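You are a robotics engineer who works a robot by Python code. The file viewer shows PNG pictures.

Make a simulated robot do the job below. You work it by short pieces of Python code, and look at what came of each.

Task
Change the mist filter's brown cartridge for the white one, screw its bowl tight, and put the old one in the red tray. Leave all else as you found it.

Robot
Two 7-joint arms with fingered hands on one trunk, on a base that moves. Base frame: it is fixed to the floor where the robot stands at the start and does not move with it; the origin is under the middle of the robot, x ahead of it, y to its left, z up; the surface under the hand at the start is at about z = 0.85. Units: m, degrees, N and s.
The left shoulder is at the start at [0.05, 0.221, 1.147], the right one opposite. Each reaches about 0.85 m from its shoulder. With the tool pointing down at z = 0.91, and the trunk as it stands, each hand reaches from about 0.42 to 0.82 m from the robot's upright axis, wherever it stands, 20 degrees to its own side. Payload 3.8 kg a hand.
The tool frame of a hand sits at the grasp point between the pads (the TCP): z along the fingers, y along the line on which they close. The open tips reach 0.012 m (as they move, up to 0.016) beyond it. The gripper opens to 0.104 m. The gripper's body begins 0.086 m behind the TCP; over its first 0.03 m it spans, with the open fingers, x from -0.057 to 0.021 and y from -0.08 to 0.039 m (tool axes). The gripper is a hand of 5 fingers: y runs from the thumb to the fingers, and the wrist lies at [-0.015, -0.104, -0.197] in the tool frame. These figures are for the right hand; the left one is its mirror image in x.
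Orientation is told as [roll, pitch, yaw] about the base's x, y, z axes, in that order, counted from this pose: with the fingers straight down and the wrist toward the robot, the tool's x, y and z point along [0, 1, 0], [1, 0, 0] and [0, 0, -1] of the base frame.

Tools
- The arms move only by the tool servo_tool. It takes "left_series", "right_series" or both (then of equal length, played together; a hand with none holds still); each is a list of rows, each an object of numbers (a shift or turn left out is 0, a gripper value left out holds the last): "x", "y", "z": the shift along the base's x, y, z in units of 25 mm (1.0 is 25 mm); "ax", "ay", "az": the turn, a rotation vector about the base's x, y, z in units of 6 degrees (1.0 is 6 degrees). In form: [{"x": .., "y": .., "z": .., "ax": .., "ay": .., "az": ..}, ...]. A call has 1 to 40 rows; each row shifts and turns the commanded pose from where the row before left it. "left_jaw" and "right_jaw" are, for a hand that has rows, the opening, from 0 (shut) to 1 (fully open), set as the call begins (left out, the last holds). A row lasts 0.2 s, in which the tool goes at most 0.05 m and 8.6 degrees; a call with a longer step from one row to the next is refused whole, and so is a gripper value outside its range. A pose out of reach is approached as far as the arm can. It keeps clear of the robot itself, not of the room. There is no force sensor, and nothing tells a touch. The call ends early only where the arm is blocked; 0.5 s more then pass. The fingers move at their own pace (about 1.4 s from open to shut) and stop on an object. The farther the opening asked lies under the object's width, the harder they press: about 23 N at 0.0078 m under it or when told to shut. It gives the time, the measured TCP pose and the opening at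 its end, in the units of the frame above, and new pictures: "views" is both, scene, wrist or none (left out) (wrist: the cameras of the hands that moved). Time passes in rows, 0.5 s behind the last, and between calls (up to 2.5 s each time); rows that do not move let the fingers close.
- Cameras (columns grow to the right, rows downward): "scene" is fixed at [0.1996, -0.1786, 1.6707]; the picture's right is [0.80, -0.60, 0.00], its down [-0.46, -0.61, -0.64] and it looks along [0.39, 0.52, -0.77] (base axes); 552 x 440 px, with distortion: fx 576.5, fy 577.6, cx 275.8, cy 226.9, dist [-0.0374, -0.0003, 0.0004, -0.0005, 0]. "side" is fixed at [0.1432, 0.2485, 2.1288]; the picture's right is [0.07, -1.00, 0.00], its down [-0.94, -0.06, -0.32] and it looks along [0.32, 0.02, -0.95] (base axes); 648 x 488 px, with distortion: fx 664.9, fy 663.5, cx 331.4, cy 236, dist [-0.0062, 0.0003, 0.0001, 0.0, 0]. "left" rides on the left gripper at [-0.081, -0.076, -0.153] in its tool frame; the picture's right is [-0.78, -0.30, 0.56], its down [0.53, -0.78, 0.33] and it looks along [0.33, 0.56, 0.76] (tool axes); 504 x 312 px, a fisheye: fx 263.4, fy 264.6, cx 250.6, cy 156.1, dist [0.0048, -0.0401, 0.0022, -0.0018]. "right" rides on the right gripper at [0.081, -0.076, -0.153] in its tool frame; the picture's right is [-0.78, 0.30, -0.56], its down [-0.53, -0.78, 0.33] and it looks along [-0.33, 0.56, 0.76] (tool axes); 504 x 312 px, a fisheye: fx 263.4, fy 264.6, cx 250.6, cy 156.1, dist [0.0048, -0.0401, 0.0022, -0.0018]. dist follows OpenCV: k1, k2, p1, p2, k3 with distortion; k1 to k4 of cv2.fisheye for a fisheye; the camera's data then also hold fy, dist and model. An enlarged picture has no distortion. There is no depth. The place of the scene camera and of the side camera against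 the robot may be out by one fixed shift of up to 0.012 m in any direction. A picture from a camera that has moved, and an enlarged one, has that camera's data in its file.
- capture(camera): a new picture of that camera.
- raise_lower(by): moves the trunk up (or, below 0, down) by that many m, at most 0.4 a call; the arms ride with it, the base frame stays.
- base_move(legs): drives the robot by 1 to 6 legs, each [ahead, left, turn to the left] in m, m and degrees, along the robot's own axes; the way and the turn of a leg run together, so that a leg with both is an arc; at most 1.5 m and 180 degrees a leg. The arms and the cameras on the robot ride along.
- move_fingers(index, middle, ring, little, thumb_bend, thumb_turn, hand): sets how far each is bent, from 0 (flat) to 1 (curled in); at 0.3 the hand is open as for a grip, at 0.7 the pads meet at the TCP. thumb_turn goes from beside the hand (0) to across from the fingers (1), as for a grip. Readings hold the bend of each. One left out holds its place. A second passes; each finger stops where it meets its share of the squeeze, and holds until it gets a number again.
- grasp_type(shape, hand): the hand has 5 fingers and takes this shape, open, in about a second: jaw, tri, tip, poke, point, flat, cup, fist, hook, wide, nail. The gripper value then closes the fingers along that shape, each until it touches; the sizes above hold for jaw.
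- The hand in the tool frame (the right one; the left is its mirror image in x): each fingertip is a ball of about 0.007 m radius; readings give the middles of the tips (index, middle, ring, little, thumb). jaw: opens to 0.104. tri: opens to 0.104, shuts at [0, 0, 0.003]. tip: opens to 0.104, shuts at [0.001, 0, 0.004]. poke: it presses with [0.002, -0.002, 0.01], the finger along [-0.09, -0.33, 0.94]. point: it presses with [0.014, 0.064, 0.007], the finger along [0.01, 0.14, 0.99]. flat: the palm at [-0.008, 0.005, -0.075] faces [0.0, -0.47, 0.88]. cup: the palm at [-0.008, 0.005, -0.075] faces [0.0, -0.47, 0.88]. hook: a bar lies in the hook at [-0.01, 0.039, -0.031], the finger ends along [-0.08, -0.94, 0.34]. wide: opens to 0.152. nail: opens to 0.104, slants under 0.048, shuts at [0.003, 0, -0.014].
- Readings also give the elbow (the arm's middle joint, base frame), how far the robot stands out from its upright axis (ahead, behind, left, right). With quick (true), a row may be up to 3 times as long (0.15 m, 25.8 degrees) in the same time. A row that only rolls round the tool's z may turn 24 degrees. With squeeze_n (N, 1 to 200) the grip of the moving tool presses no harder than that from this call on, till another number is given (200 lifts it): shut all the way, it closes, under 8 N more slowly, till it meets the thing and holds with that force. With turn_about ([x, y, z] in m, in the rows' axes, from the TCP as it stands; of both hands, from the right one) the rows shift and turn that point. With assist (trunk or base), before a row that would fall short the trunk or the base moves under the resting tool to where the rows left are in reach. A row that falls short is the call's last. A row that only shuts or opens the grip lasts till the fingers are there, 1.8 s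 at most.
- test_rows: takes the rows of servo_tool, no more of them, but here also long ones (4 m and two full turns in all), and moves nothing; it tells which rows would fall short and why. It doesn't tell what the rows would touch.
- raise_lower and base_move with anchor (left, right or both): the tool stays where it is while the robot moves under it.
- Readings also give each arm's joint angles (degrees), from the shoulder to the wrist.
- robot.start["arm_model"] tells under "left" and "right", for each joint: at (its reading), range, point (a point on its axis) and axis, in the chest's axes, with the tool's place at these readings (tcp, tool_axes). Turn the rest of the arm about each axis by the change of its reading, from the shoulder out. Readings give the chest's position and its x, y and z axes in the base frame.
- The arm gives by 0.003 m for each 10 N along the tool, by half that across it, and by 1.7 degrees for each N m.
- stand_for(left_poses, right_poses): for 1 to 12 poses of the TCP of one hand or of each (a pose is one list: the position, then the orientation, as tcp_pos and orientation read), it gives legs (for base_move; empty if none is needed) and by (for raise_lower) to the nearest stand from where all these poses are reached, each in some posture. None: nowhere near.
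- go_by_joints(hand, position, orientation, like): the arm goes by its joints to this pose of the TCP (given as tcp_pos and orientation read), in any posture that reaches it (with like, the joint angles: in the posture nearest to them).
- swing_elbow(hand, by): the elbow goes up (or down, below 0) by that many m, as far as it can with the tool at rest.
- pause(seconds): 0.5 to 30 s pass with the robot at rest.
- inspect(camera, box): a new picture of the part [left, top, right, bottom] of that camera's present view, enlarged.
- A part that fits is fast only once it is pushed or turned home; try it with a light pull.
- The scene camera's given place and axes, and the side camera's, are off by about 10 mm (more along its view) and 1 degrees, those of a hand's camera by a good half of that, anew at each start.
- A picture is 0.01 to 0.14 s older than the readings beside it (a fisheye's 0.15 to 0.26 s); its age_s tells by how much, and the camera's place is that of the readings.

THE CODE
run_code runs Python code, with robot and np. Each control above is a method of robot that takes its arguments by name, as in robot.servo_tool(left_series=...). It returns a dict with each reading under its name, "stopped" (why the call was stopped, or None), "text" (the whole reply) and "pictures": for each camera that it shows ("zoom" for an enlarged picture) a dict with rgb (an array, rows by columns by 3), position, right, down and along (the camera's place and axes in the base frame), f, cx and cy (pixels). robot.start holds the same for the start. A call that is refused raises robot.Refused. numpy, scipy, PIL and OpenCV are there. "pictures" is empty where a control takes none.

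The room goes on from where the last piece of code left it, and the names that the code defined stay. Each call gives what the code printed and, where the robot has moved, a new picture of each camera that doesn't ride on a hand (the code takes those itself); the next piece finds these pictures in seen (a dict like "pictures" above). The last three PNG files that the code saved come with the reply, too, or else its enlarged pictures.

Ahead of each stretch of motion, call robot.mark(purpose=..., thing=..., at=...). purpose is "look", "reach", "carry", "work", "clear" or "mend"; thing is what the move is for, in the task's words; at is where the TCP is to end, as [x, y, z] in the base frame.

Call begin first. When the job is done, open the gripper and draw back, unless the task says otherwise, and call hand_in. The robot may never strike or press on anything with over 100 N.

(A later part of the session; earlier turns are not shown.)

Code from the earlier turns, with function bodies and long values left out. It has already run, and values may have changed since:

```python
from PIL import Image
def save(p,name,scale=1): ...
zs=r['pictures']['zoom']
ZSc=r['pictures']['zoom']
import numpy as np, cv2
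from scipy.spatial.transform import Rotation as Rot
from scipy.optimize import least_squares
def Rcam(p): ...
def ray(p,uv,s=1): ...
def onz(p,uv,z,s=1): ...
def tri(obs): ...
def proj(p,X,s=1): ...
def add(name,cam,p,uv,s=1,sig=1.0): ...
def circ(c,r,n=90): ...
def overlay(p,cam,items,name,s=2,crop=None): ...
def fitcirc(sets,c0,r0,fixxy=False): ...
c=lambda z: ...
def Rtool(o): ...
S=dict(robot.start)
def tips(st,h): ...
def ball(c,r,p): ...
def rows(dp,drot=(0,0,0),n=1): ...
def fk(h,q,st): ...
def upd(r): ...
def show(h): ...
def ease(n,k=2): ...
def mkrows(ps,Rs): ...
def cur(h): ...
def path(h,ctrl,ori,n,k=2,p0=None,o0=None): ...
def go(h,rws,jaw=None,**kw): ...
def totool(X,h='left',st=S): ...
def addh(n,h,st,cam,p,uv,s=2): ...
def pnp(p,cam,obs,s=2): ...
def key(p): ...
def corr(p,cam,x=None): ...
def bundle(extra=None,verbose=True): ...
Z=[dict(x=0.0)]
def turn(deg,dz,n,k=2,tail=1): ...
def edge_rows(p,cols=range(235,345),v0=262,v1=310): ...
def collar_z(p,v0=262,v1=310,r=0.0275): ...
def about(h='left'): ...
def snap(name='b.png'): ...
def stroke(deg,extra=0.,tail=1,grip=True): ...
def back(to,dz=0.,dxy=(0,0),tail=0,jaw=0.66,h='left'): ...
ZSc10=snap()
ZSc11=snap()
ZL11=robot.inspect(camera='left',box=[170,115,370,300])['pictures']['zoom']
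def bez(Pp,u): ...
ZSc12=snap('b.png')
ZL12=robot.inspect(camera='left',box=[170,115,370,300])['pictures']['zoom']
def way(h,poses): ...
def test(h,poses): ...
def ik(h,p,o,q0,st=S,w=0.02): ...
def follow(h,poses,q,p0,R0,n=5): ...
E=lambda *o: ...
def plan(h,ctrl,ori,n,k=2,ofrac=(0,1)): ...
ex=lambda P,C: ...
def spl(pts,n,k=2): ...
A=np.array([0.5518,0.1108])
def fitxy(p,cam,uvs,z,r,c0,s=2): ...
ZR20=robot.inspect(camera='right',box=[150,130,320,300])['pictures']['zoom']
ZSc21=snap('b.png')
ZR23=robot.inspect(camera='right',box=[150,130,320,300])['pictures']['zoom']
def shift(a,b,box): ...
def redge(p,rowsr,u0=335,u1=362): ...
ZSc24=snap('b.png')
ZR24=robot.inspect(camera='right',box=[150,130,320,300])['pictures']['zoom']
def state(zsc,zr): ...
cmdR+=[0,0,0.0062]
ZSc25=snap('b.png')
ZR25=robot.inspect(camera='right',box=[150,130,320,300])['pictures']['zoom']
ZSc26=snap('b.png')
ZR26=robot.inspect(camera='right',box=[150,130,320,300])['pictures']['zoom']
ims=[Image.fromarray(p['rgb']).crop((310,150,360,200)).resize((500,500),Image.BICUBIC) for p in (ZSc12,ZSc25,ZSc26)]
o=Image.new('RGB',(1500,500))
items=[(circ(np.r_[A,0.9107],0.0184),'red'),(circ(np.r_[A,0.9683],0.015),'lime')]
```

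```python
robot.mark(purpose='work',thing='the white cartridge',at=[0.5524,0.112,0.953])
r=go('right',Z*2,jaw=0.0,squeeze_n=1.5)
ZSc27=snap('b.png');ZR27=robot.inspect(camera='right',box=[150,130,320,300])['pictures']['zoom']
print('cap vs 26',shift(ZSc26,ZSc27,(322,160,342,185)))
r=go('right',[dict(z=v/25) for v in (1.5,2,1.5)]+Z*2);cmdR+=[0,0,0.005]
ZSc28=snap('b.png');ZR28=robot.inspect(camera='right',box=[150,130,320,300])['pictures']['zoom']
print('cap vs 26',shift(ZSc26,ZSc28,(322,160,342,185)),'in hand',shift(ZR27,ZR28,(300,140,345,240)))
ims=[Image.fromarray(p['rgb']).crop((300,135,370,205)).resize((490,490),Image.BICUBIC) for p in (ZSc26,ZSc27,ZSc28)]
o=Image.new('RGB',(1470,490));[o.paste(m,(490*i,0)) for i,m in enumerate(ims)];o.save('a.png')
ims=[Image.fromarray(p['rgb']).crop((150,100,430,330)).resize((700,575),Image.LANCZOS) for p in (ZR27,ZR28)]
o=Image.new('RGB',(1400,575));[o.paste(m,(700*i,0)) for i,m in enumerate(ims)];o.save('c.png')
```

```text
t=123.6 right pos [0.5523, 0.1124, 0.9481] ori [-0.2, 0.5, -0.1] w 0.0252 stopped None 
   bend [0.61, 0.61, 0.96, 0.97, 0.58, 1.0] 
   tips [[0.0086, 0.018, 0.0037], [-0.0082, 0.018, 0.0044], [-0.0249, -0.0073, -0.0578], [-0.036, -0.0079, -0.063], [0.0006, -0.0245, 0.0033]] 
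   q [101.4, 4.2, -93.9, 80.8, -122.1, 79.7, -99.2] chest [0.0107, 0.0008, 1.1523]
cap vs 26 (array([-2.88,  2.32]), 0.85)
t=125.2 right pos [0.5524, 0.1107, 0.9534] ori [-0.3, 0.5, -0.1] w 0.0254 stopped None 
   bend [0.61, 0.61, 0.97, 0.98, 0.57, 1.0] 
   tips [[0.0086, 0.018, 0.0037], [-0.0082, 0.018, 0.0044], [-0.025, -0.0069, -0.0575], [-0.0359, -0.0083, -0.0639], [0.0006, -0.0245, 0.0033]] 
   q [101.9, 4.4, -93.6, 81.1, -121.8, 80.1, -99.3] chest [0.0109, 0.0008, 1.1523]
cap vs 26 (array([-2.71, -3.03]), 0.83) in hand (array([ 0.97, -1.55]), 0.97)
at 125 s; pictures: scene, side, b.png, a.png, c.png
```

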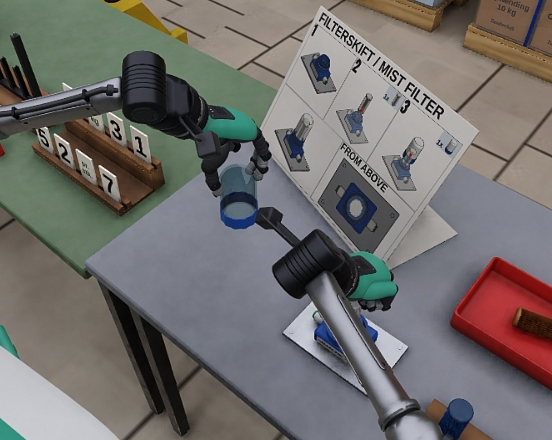

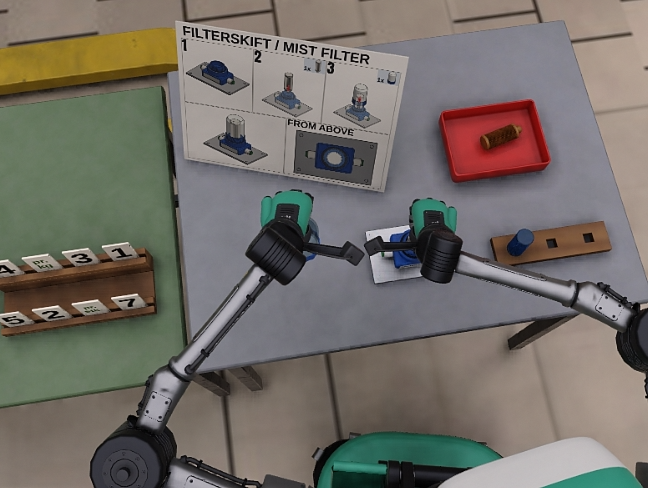

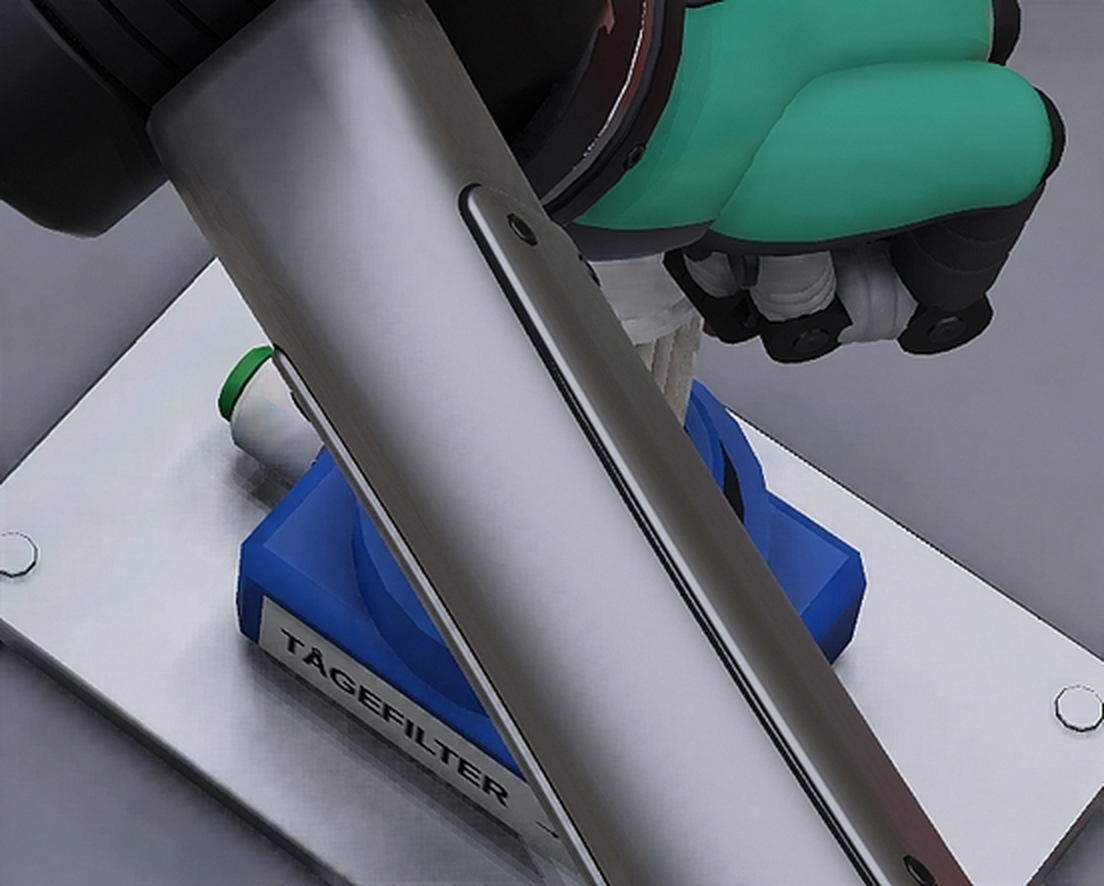

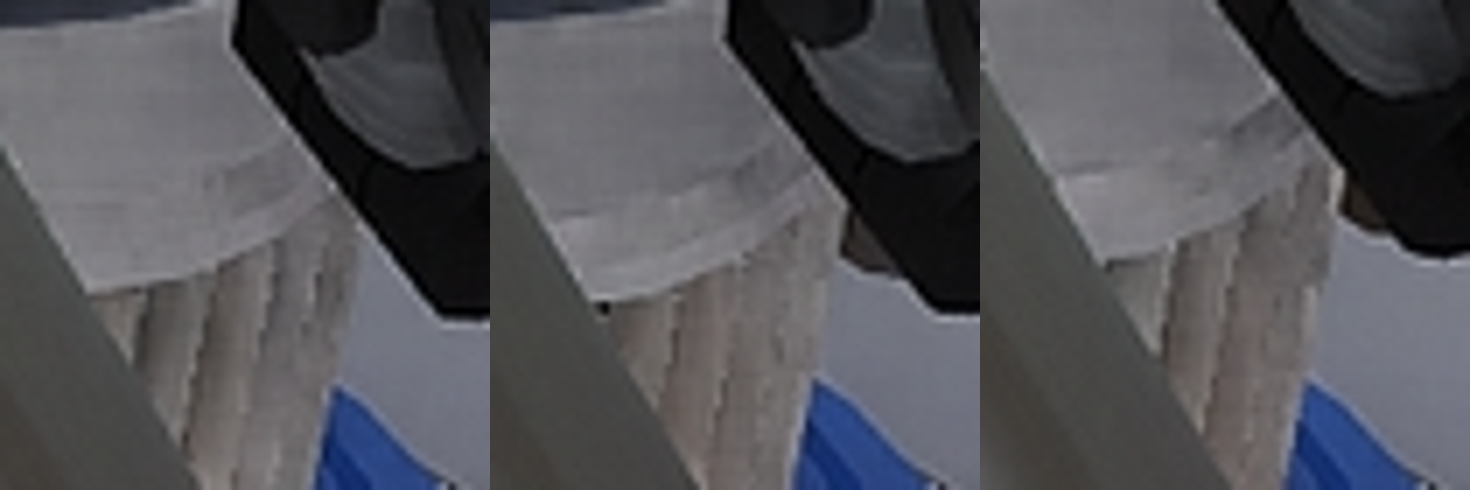

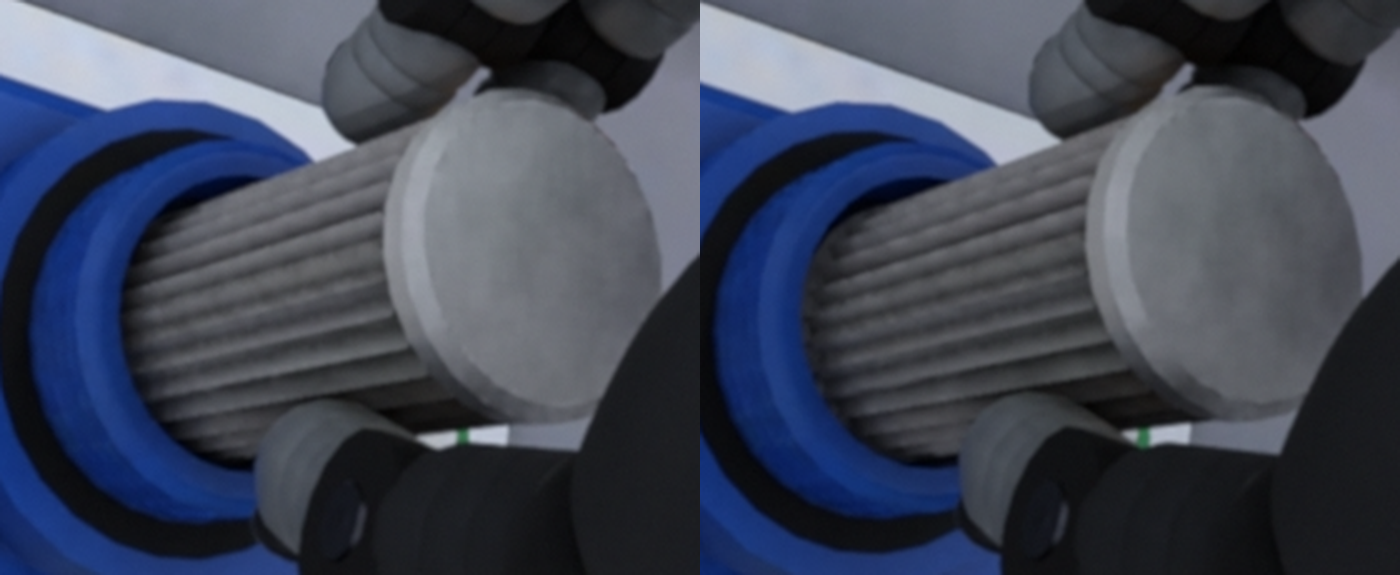

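```python
robot.mark(purpose='mend',thing='the white cartridge',at=[0.5524,0.112,0.948])
r=go('right',Z+[dict(z=v/25) for v in (4,8,9,6,3)]+Z*2,jaw=0.0,squeeze_n=200);cmdR+=[0,0,0.030];print(cmdR);S29=dict(S)
ZR29=robot.inspect(camera='right',box=[150,130,320,300])['pictures']['zoom']
print('in hand: top vs 20',shift(ZR20,ZR29,(300,140,345,240)))
dz=S['right_tcp_pos'][2]-0.9481+(0.9683-0.9403)
items=[(circ(np.r_[A,0.9107],0.0184),'red'),(circ(np.r_[A,0.8958],0.0085),'red'),(circ(np.r_[A,0.868+dz],0.0165),'lime'),(circ(np.r_[A,0.9403+dz],0.015),'lime')]
overlay(ZR29,'right',items,'a.png')
```

```text
t=126.9 right pos [0.5533, 0.1129, 0.9829] ori [-0.3, 0.5, -0.1] w 0.0204 stopped None 
   bend [0.63, 0.62, 1.0, 1.0, 0.59, 1.0] 
   tips [[0.009, 0.0159, 0.0043], [-0.0087, 0.0171, 0.0042], [-0.0248, -0.0052, -0.0646], [-0.0361, -0.0065, -0.0704], [0.0004, -0.0217, 0.0023]] 
   q [104.4, 4.3, -91.5, 80.5, -119.4, 82.0, -101.2] chest [0.0108, 0.0008, 1.1523]
[0.5536 0.1118 0.983 ]
in hand: top vs 20 (array([2.33, 0.4 ]), 0.98)
at 127 s; pictures: scene, side, a.png
```

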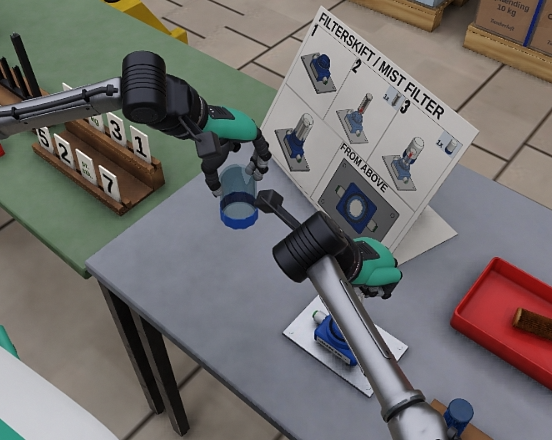

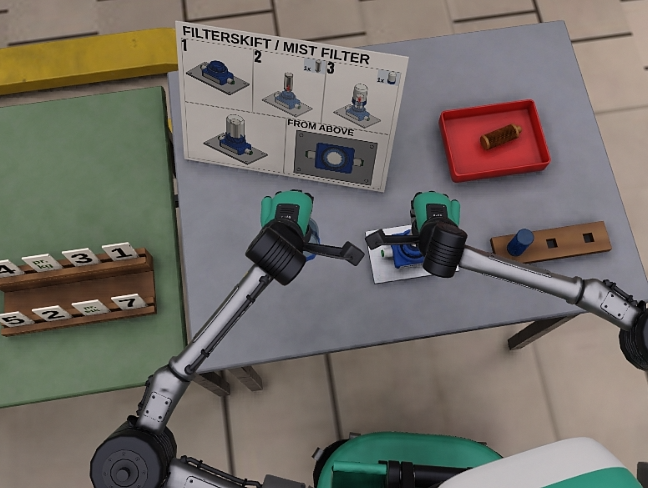

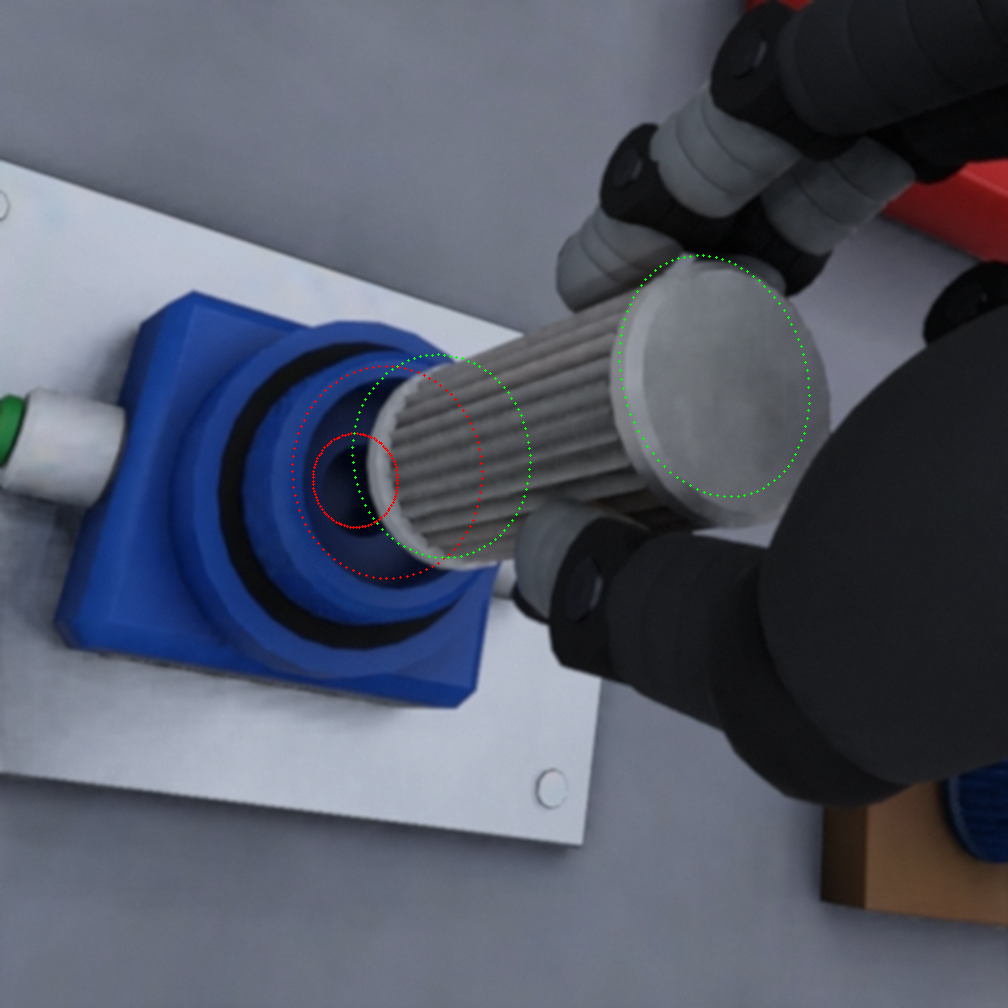

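```python
r=go('right',[dict(z=-v/25) for v in (3,6,6,5,5,5,4,4,3,3,2,1)]+Z*2);cmdR+=[0,0,-0.047];print(cmdR);S30=dict(S)
ZSc30=snap('b.png');ZR30=robot.inspect(camera='right',box=[150,130,320,300])['pictures']['zoom']
state(ZSc30,ZR30);print('in hand',shift(ZR29,ZR30,(300,140,345,240)))
ims=[Image.fromarray(p['rgb']).crop((310,150,360,200)).resize((500,500),Image.BICUBIC) for p in (ZSc12,ZSc26,ZSc30)]
o=Image.new('RGB',(1500,500));[o.paste(m,(500*i,0)) for i,m in enumerate(ims)];o.save('a.png')
up=S['right_tcp_pos'][2]-cmdR[2]-0.001
r=go('right',[dict(z=float(up*u/.025)) for u in (0.4,0.4,0.2)]);cmdR[2]+=up
robot.mark(purpose='clear',thing='the white cartridge',at=cmdR.tolist())
r=go('right',Z*3,jaw=0.47)
ZSc31=snap('b.png');ZR31=robot.inspect(camera='right',box=[150,130,320,300])['pictures']['zoom']
state(ZSc31,ZR31);print('cap vs 26',shift(ZSc26,ZSc31,(322,160,342,185)))
ims=[Image.fromarray(p['rgb']).crop((310,150,360,200)).resize((500,500),Image.BICUBIC) for p in (ZSc12,ZSc26,ZSc31)]
o=Image.new('RGB',(1500,500));[o.paste(m,(500*i,0)) for i,m in enumerate(ims)];o.save('c.png')
```

```text
t=129.8 right pos [0.5514, 0.1114, 0.9474] ori [0.3, 0.1, -0.3] w 0.0205 stopped None 
   bend [0.63, 0.62, 1.0, 1.0, 0.59, 1.0] 
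   tips [[0.009, 0.0159, 0.0043], [-0.0087, 0.0171, 0.0042], [-0.0248, -0.0052, -0.0646], [-0.0361, -0.0065, -0.0704], [0.0004, -0.0217, 0.0023]] 
   q [101.4, 4.3, -94.3, 80.8, -122.5, 79.0, -98.6] chest [0.01, 0.001, 1.1526]
[0.5536 0.1118 0.936 ]
cap vs 21 (array([-3.2 ,  1.01]), 0.82) edge 347.81 345.0 in hand vs free (array([ 5.35, -0.8 ]), 0.98)
in hand (array([ 4.02, -1.31]), 0.98)
t=130.7 right pos [0.5534, 0.1118, 0.9479] ori [-0.1, 0.4, -0.3] w 0.0201 stopped None 
   bend [0.63, 0.62, 1.0, 1.0, 0.59, 1.0] 
   tips [[0.009, 0.0159, 0.0043], [-0.0087, 0.0171, 0.0042], [-0.0248, -0.0052, -0.0646], [-0.0361, -0.0065, -0.0704], [0.0004, -0.0217, 0.0023]] 
   q [101.7, 4.3, -94.2, 80.9, -121.9, 79.4, -99.0] chest [0.011, 0.0006, 1.1529]
t=132.5 right pos [0.5532, 0.1121, 0.9477] ori [-0.1, 0.4, -0.3] w 0.0489 stopped None 
   bend [0.51, 0.51, 0.95, 0.96, 0.51, 1.0] 
   tips [[0.008, 0.0313, 0.0042], [-0.0095, 0.0315, 0.004], [-0.0255, -0.0073, -0.0558], [-0.0355, -0.0079, -0.0622], [0.0003, -0.0321, 0.0033]] 
   q [101.6, 4.3, -94.3, 80.9, -121.9, 79.4, -99.0] chest [0.0109, 0.0005, 1.1531]
cap vs 21 (array([-1.53,  2.26]), 0.83) edge 348.79 345.22 in hand vs free (array([4.13, 0.39]), 0.87)
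cap vs 26 (array([-0.51,  3.2 ]), 0.84)
at 133 s; pictures: scene, side, a.png, b.png, c.png
```

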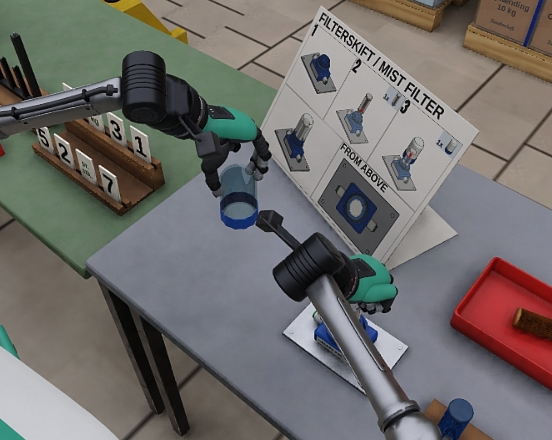

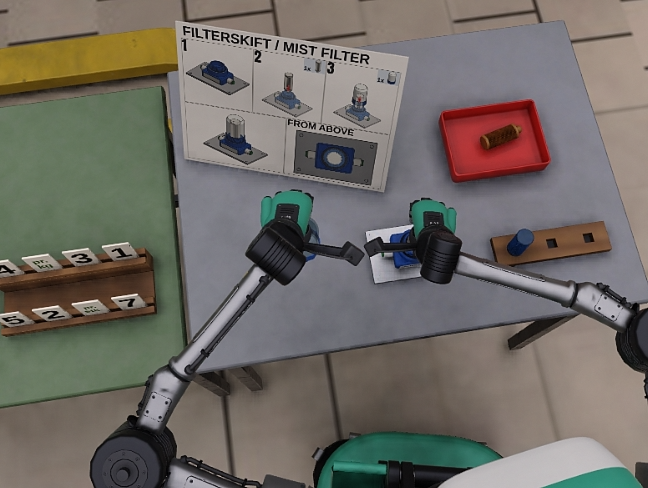

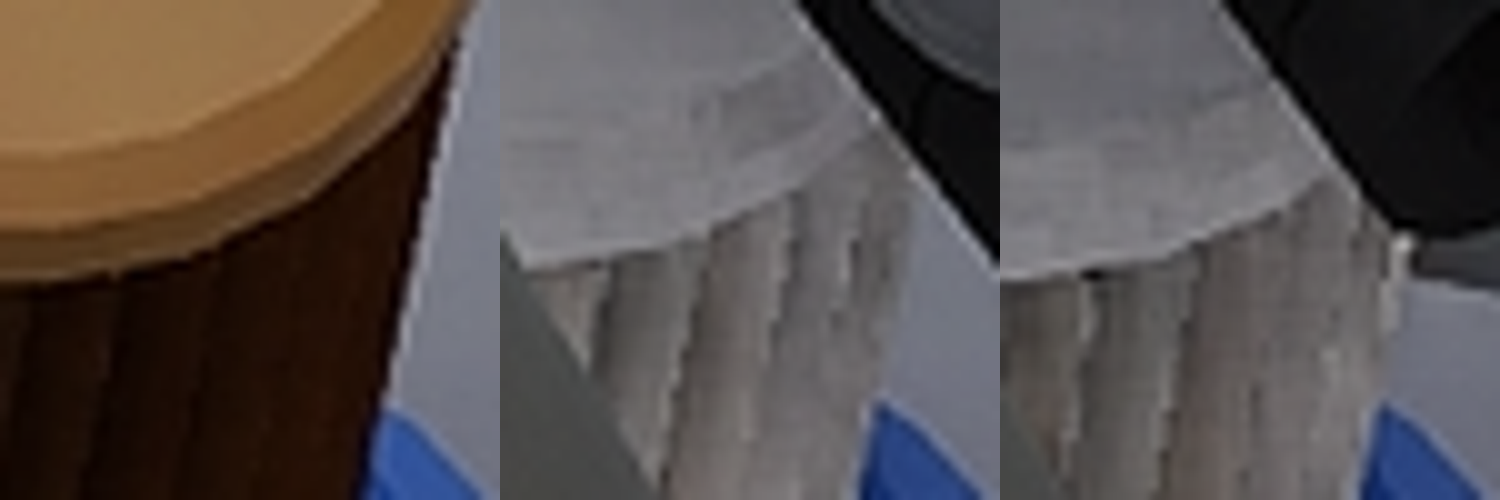

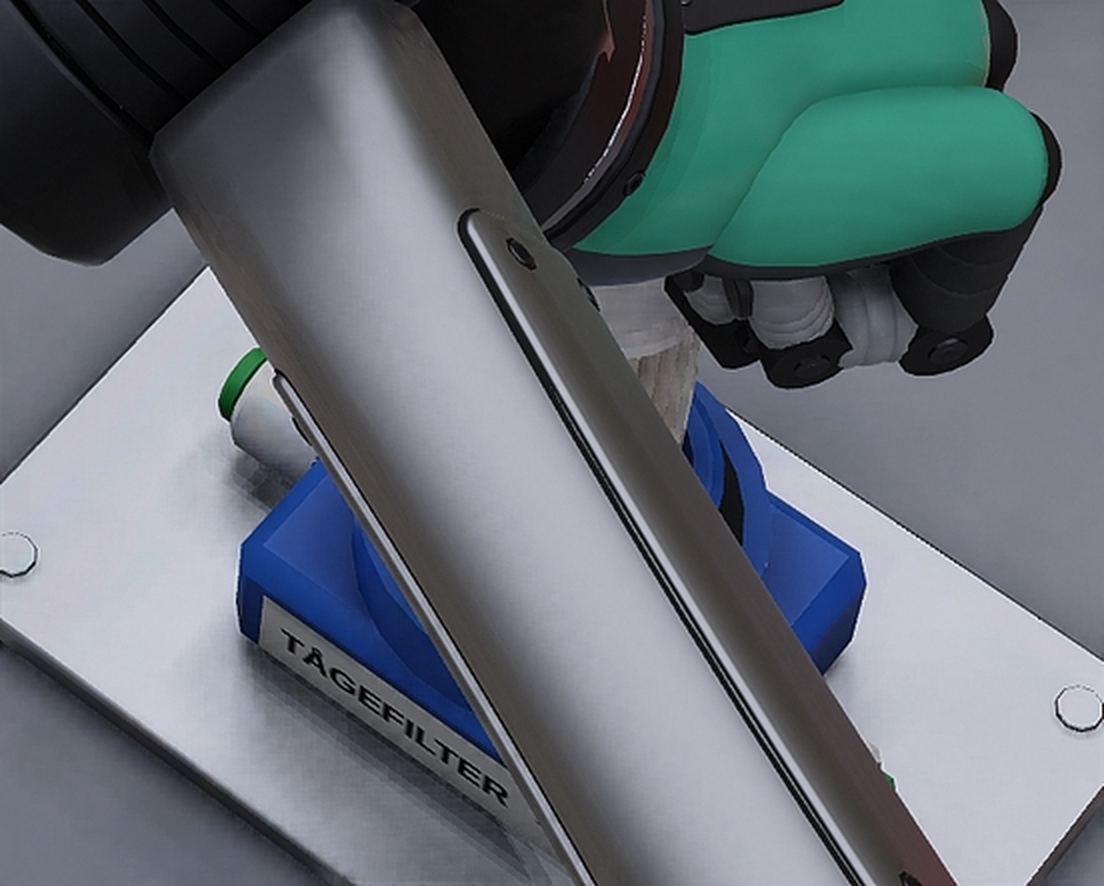

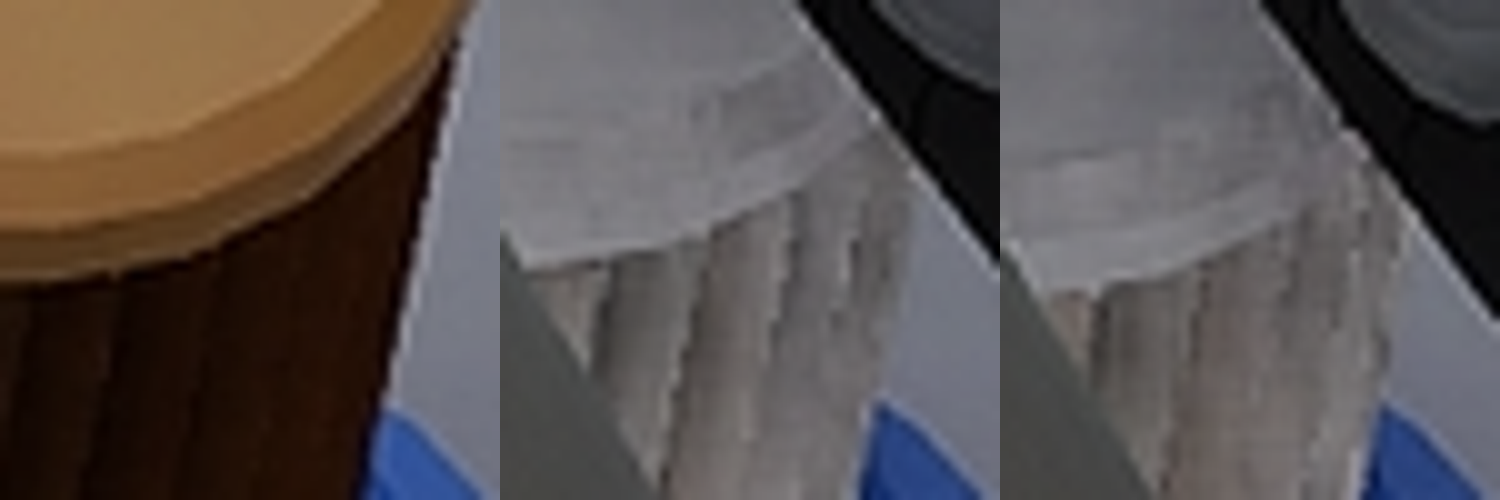

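```python
show('left');S32=dict(S)
ZL32=robot.inspect(camera='left',box=[170,115,370,300])['pictures']['zoom'];save(ZL32,'a.png',2)
ZSc32=robot.inspect(camera='scene',box=[195,145,287,237])['pictures']['zoom'];save(ZSc32,'b.png',2)
for n,(a,b) in {'12-32':(ZL12,ZL32),'11-32':(ZL11,ZL32)}.items(): print(n,'collar',shift(a,b,(305,190,352,300)),'top',shift(a,b,(95,170,135,235)))
ZS32=robot.inspect(camera='side',box=[260,190,368,290])['pictures']['zoom'];save(ZS32,'c.png',1.5)
```

```text
t=132.5 left pos [0.5003, 0.3194, 1.0764] ori [0.0, 0.1, 0.1] w 0.0419 stopped None 
   bend [0.52, 0.53, 1.0, 1.0, 0.55, 1.0] 
   tips [[-0.009, 0.031, 0.0045], [0.0088, 0.0292, 0.0046], [0.0255, -0.0041, -0.066], [0.0369, -0.006, -0.0705], [-0.0004, -0.0333, 0.0028]] 
   q [124.7, 79.0, -97.0, 115.0, 80.7, -75.4, 37.5] chest [0.0109, 0.0005, 1.1531]
12-32 collar (array([ 2.27, -0.62]), 0.99) top (array([0.99, 0.66]), 0.99)
11-32 collar (array([-3, -8]), np.float32(0.31639004)) top (array([4.91, 5.93]), 0.87)
at 133 s; pictures: a.png, b.png, c.png
```

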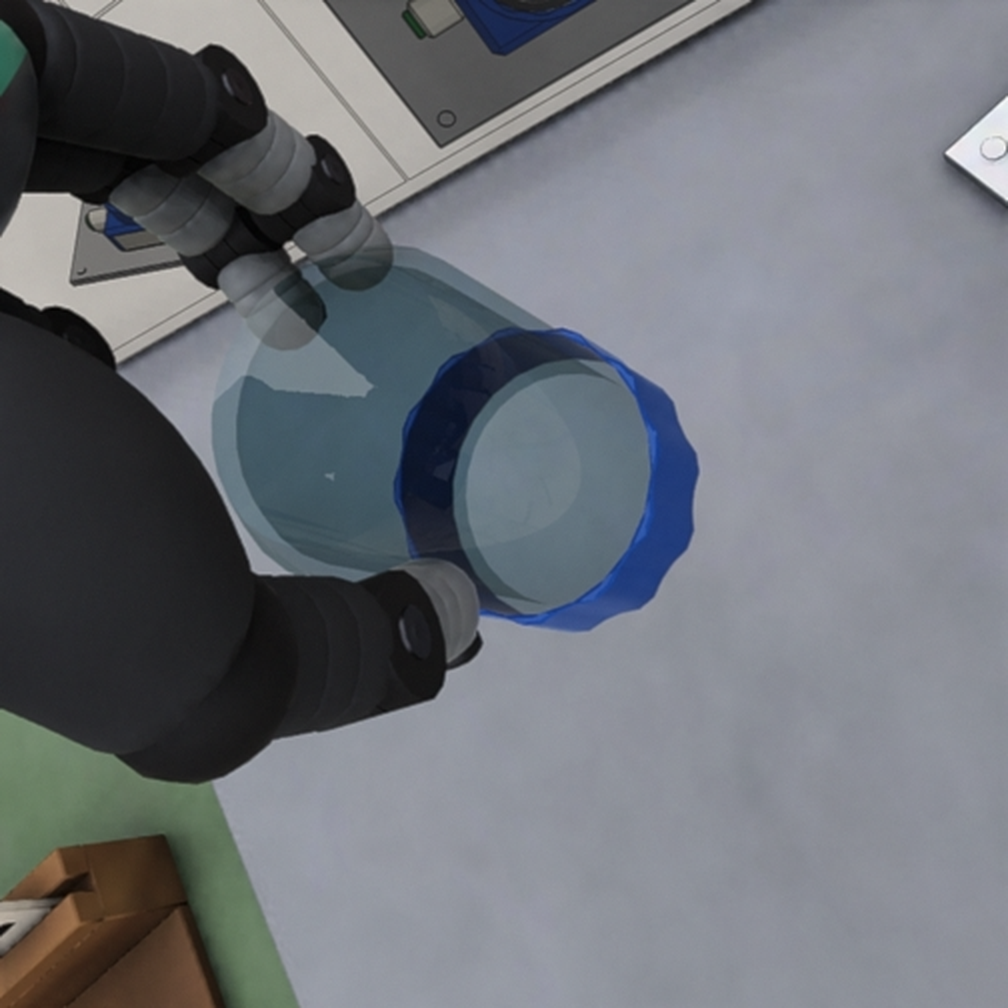

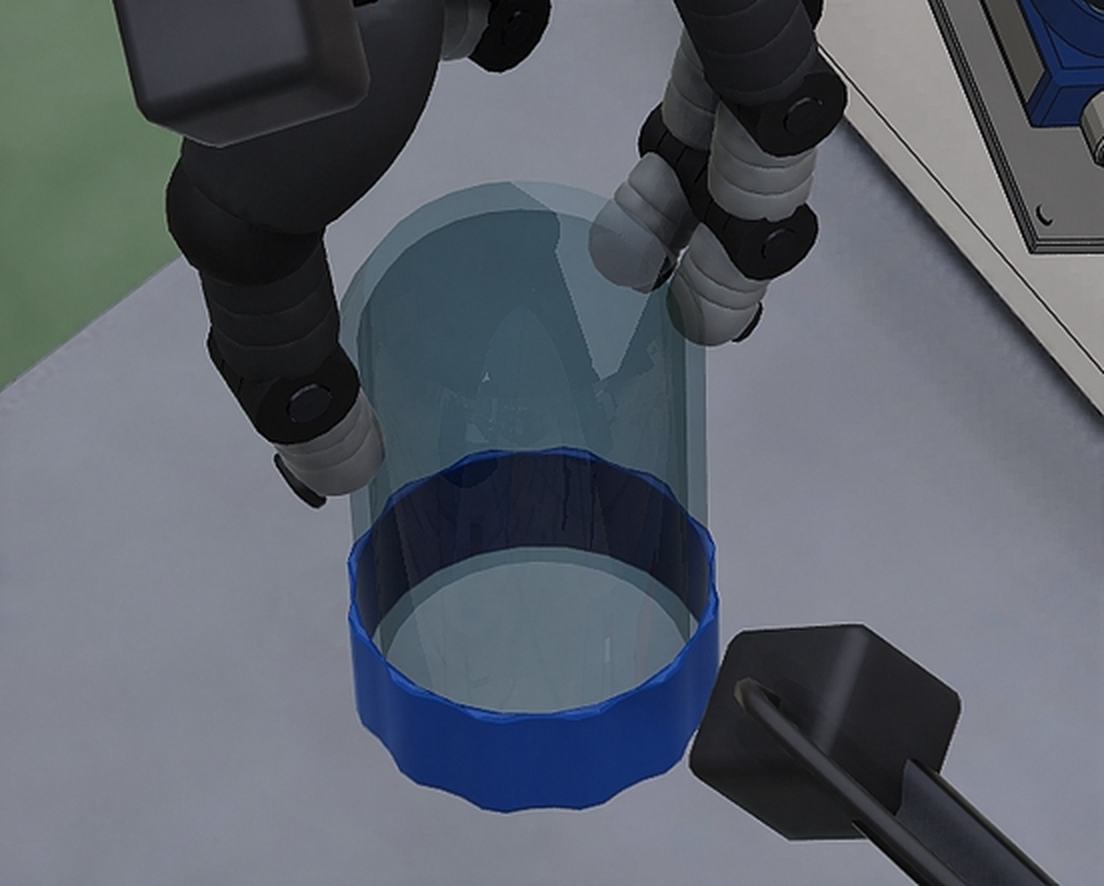

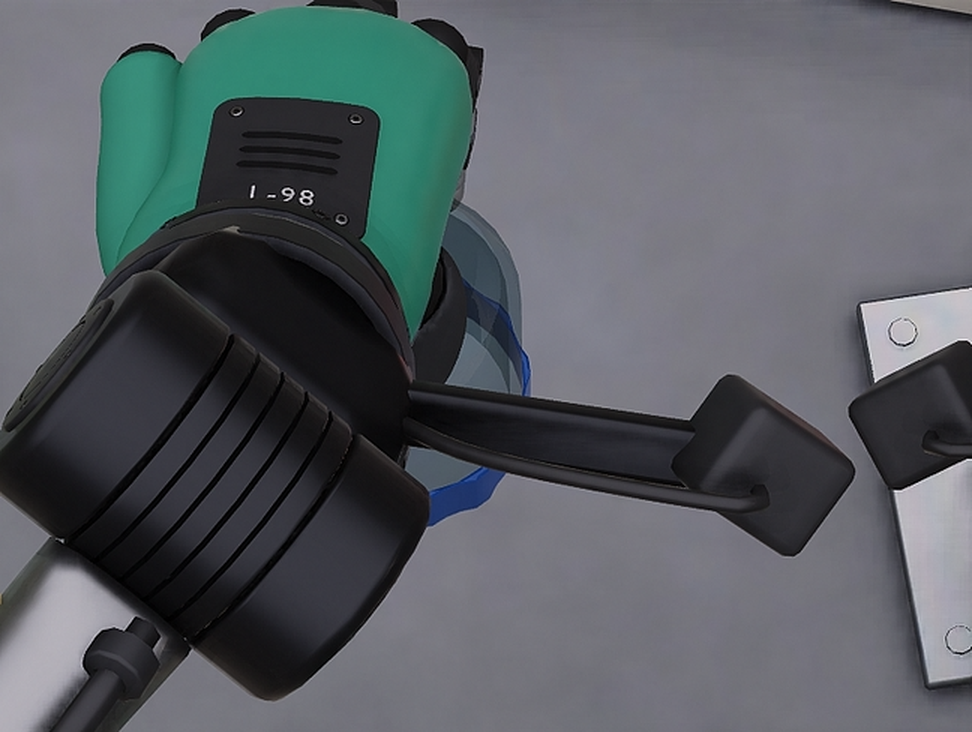

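```python
def bowlfit(feats,c0):
    pre=[(ray(corr(p,cam),uv,2),kind) for p,cam,kind,uvs in feats for uv in uvs]
    def f(x):
        R=Rot.from_rotvec([x[3],x[4],0]).as_matrix();r=[]
        for (o,d),kind in pre:
            o2=R.T@(o-x[:3]);d2=R.T@d
            def at(h): return np.linalg.norm((o2+d2*(h-o2[2])/d2[2])[:2])
            if kind=='ct': r.append(at(0)-x[5])
            elif kind=='cb': r.append(at(-x[6])-x[5])
            elif kind=='sil':
                hs=np.linspace(0,x[7],60);rad=np.interp(hs,[0,x[7]-0.0065,x[7]],[x[5],x[5],x[5]-0.0045])
                r.append(min(at(h)-q for h,q in zip(hs,rad)))
        return np.r_[np.array(r)/0.0003,(x[5]-0.0275)/0.0005,(x[6]-0.021)/0.002,(x[7]-0.0643)/0.002]
    s=least_squares(f,np.r_[c0,0,0,0.0275,0.021,0.0643],x_scale=1e-3)
    sd=np.sqrt(np.diag(np.linalg.inv(s.jac.T@s.jac)))
    print('res',np.round(s.fun,1));print('sd mm',sd[:3]*1000,'deg',np.degrees(sd[3:5]));return s.x
F=[(ZSc32,'scene','ct',[(357,585),(380,645),(430,690),(500,713),(560,713),(640,688),(690,635),(708,575),(540,452),(460,465),(390,510),(620,468),(685,515)]),
(ZSc32,'scene','cb',[(550,546),(470,560),(410,600),(630,563),(685,605)]),
(ZSc32,'scene','sil',[(520,181),(440,197),(380,245),(342,305),(580,190),(706,400),(707,480),(350,520)]),
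(ZL32,'left','ct',[(648,450),(640,395),(612,358),(640,530),(600,590),(545,617),(400,480),(412,415),(445,365),(500,335),(555,332),(412,545)]),
(ZL32,'left','cb',[(453,490),(465,430),(505,380),(570,358),(465,560),(500,605)]),
(ZL32,'left','sil',[(212,430),(225,370),(235,525),(290,572),(410,247),(480,283),(540,320)])]
x=bowlfit(F,cur('left')[0]-[0,0,0.05]);print(x, 'tilt deg',np.degrees(x[3:5]))
axis=Rot.from_rotvec([x[3],x[4],0]).apply([0,0,1])
Rl=Rtool(S['left_orientation'])
BC=totool(x[:3]);BA=Rl.T@axis;print('collar top in tool',BC,'axis',BA,'mouth',totool(x[:3]-axis*x[6]),'top',totool(x[:3]+axis*x[7]))
items=[(x[:3]+(circ([0,0,h],rr))@Rot.from_rotvec([x[3],x[4],0]).as_matrix().T,'red') for h,rr in ((0,x[5]),(-x[6],x[5]),(x[7],x[5]-0.0045))]
overlay(ZSc32,'scene',items,'a.png');overlay(ZL32,'left',items,'b.png')
A=np.array([0.5517,0.1107]);print('collar top heights now-calibrated: start',collar_z(ZSc)[0],'last threaded',collar_z(ZSc10,230,300)[0],'free',collar_z(ZSc11,225,300)[0])
```

```text
res [-3.  -5.1 -3.2 -1.   0.1  2.  -0.4  0.9  1.8  0.9 -1.4  1.8  1.5  1.5
 -1.1 -5.3  2.6  1.7  2.8  1.3 -3.  -5.   2.5  1.5  1.2 -2.7 -0.6  3.1
  2.   3.8  6.4  5.9 -1.3 -0.7 -0.1 -2.1 -1.4  1.3 -1.4 -0.2 -0.8 -2.8
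  2.9  5.3 -0.1 -3.9  2.8  0.3 -4.1 -3.3 -3.5  0.6  0.4 -0.6]
sd mm [0.153  0.1935 0.3165] deg [0.2576 0.2304]
[0.4996 0.317  1.0238 0.0053 0.0115 0.0278 0.0219 0.0632] tilt deg [0.302  0.6607]
collar top in tool [-0.0024 -0.0006  0.0526] axis [-0.0053  0.0098 -0.9999] mouth [-0.0023 -0.0008  0.0745] top [-0.0027  0.     -0.0106]
collar top heights now-calibrated: start 0.9175971685653475 last threaded 0.9273791523090354 free 0.9330073851698653
at 133 s; pictures: a.png, b.png
```

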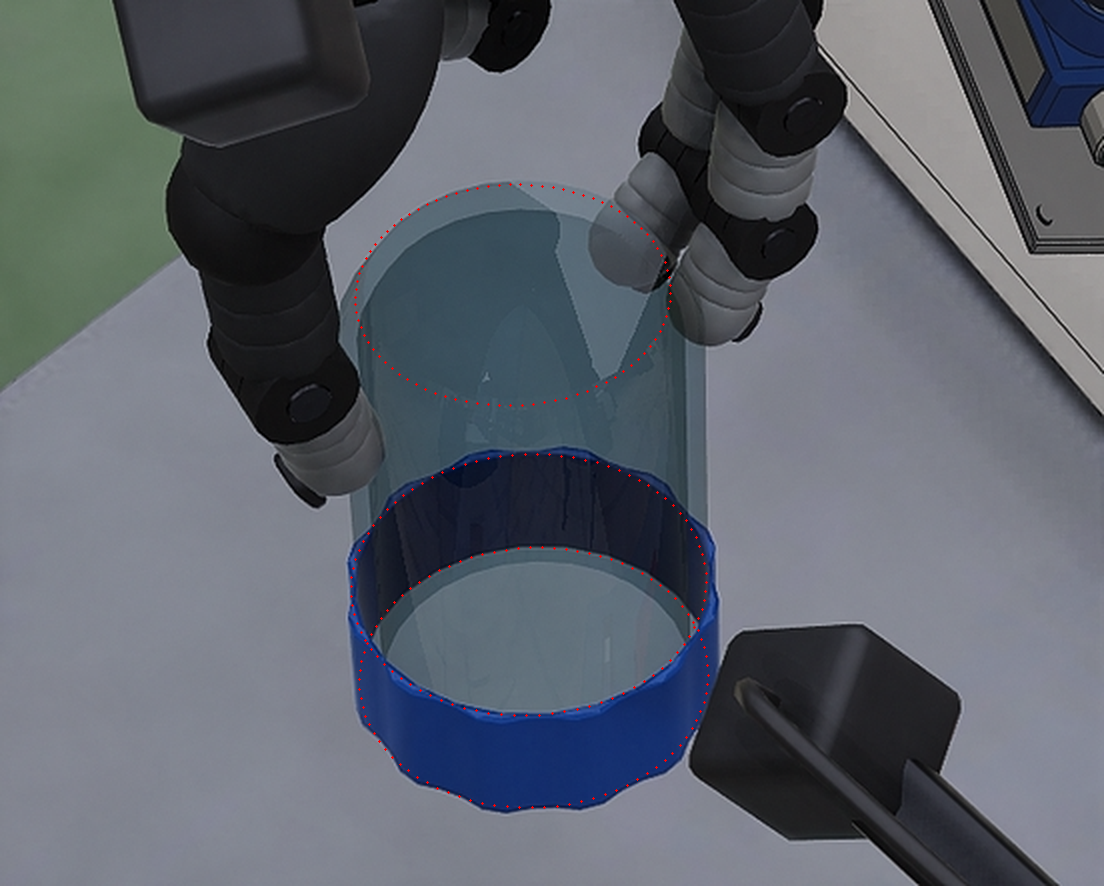

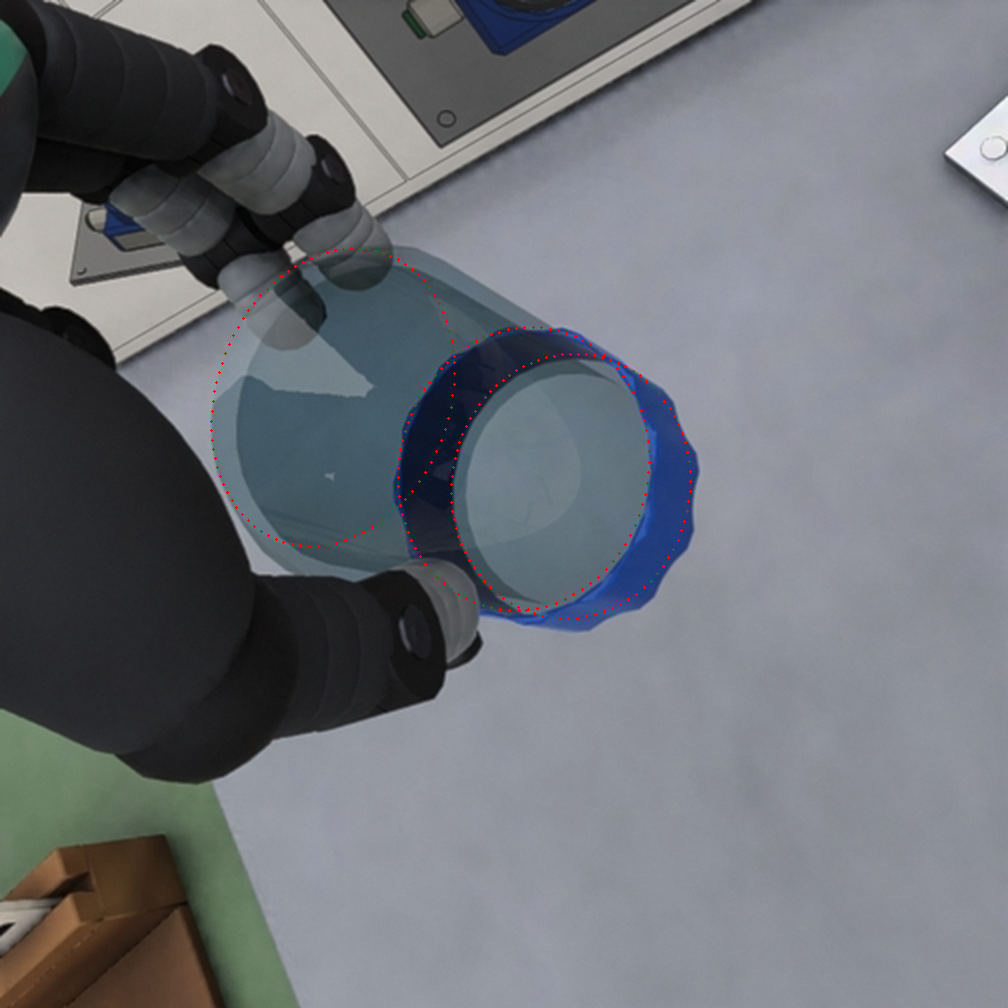

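```python
RP=np.array([0.54,-0.19,1.10])
ps=spl([cmdR,cmdR+[0,-0.002,0.035],[0.551,0.07,1.02],[0.546,-0.05,1.07],RP],13,3)
rw=mkrows(ps,[Rot.identity()]*len(ps));print(np.linalg.norm(np.diff(ps,axis=0),axis=1).max())
t=robot.test_rows(right_series=rw)['text'];print(t);assert t.startswith('every')
robot.mark(purpose='clear',thing='the white cartridge',at=RP.tolist())
r=go('right',rw,jaw=0.7);cmdR=RP.copy()
ZSc33=snap('b.png')
ZS33=robot.inspect(camera='side',box=[360,195,468,295])['pictures']['zoom']
ims=[Image.fromarray(p['rgb']).crop((230,60,380,200)).resize((600,560),Image.BICUBIC) for p in (ZSc12,ZSc33)]
o=Image.new('RGB',(1200,560));[o.paste(m,(600*i,0)) for i,m in enumerate(ims)];o.save('a.png')
ims=[Image.fromarray(p['rgb']).crop((280,120,410,250)).resize((520,520),Image.BICUBIC) for p in (zs,ZS33)]
o=Image.new('RGB',(1040,520));[o.paste(m,(520*i,0)) for i,m in enumerate(ims)];o.save('c.png')
```

```text
0.036608500929167995
every row is in reach
right fingertips at the last pose, as now bent (base frame): [[0.57, -0.182, 1.097], [0.57, -0.199, 1.097], [0.532, -0.214, 1.157], [0.531, -0.225, 1.163], [0.507, -0.19, 1.098]]
t=135.5 right pos [0.5382, -0.1884, 1.1002] ori [-0.1, 0.4, -0.2] w 0.0733 stopped None 
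   bend [0.42, 0.42, 0.95, 0.96, 0.42, 0.99] 
   tips [[0.009, 0.043, 0.0039], [-0.0097, 0.0428, 0.0035], [-0.0254, -0.0068, -0.0549], [-0.0355, -0.0079, -0.0622], [0.0002, -0.0436, 0.0028]] 
   q [111.9, 55.1, -80.8, 107.7, -105.2, 85.0, -127.7] chest [0.0109, 0.0002, 1.1531]
at 136 s; pictures: scene, side, b.png, a.png, c.png
```

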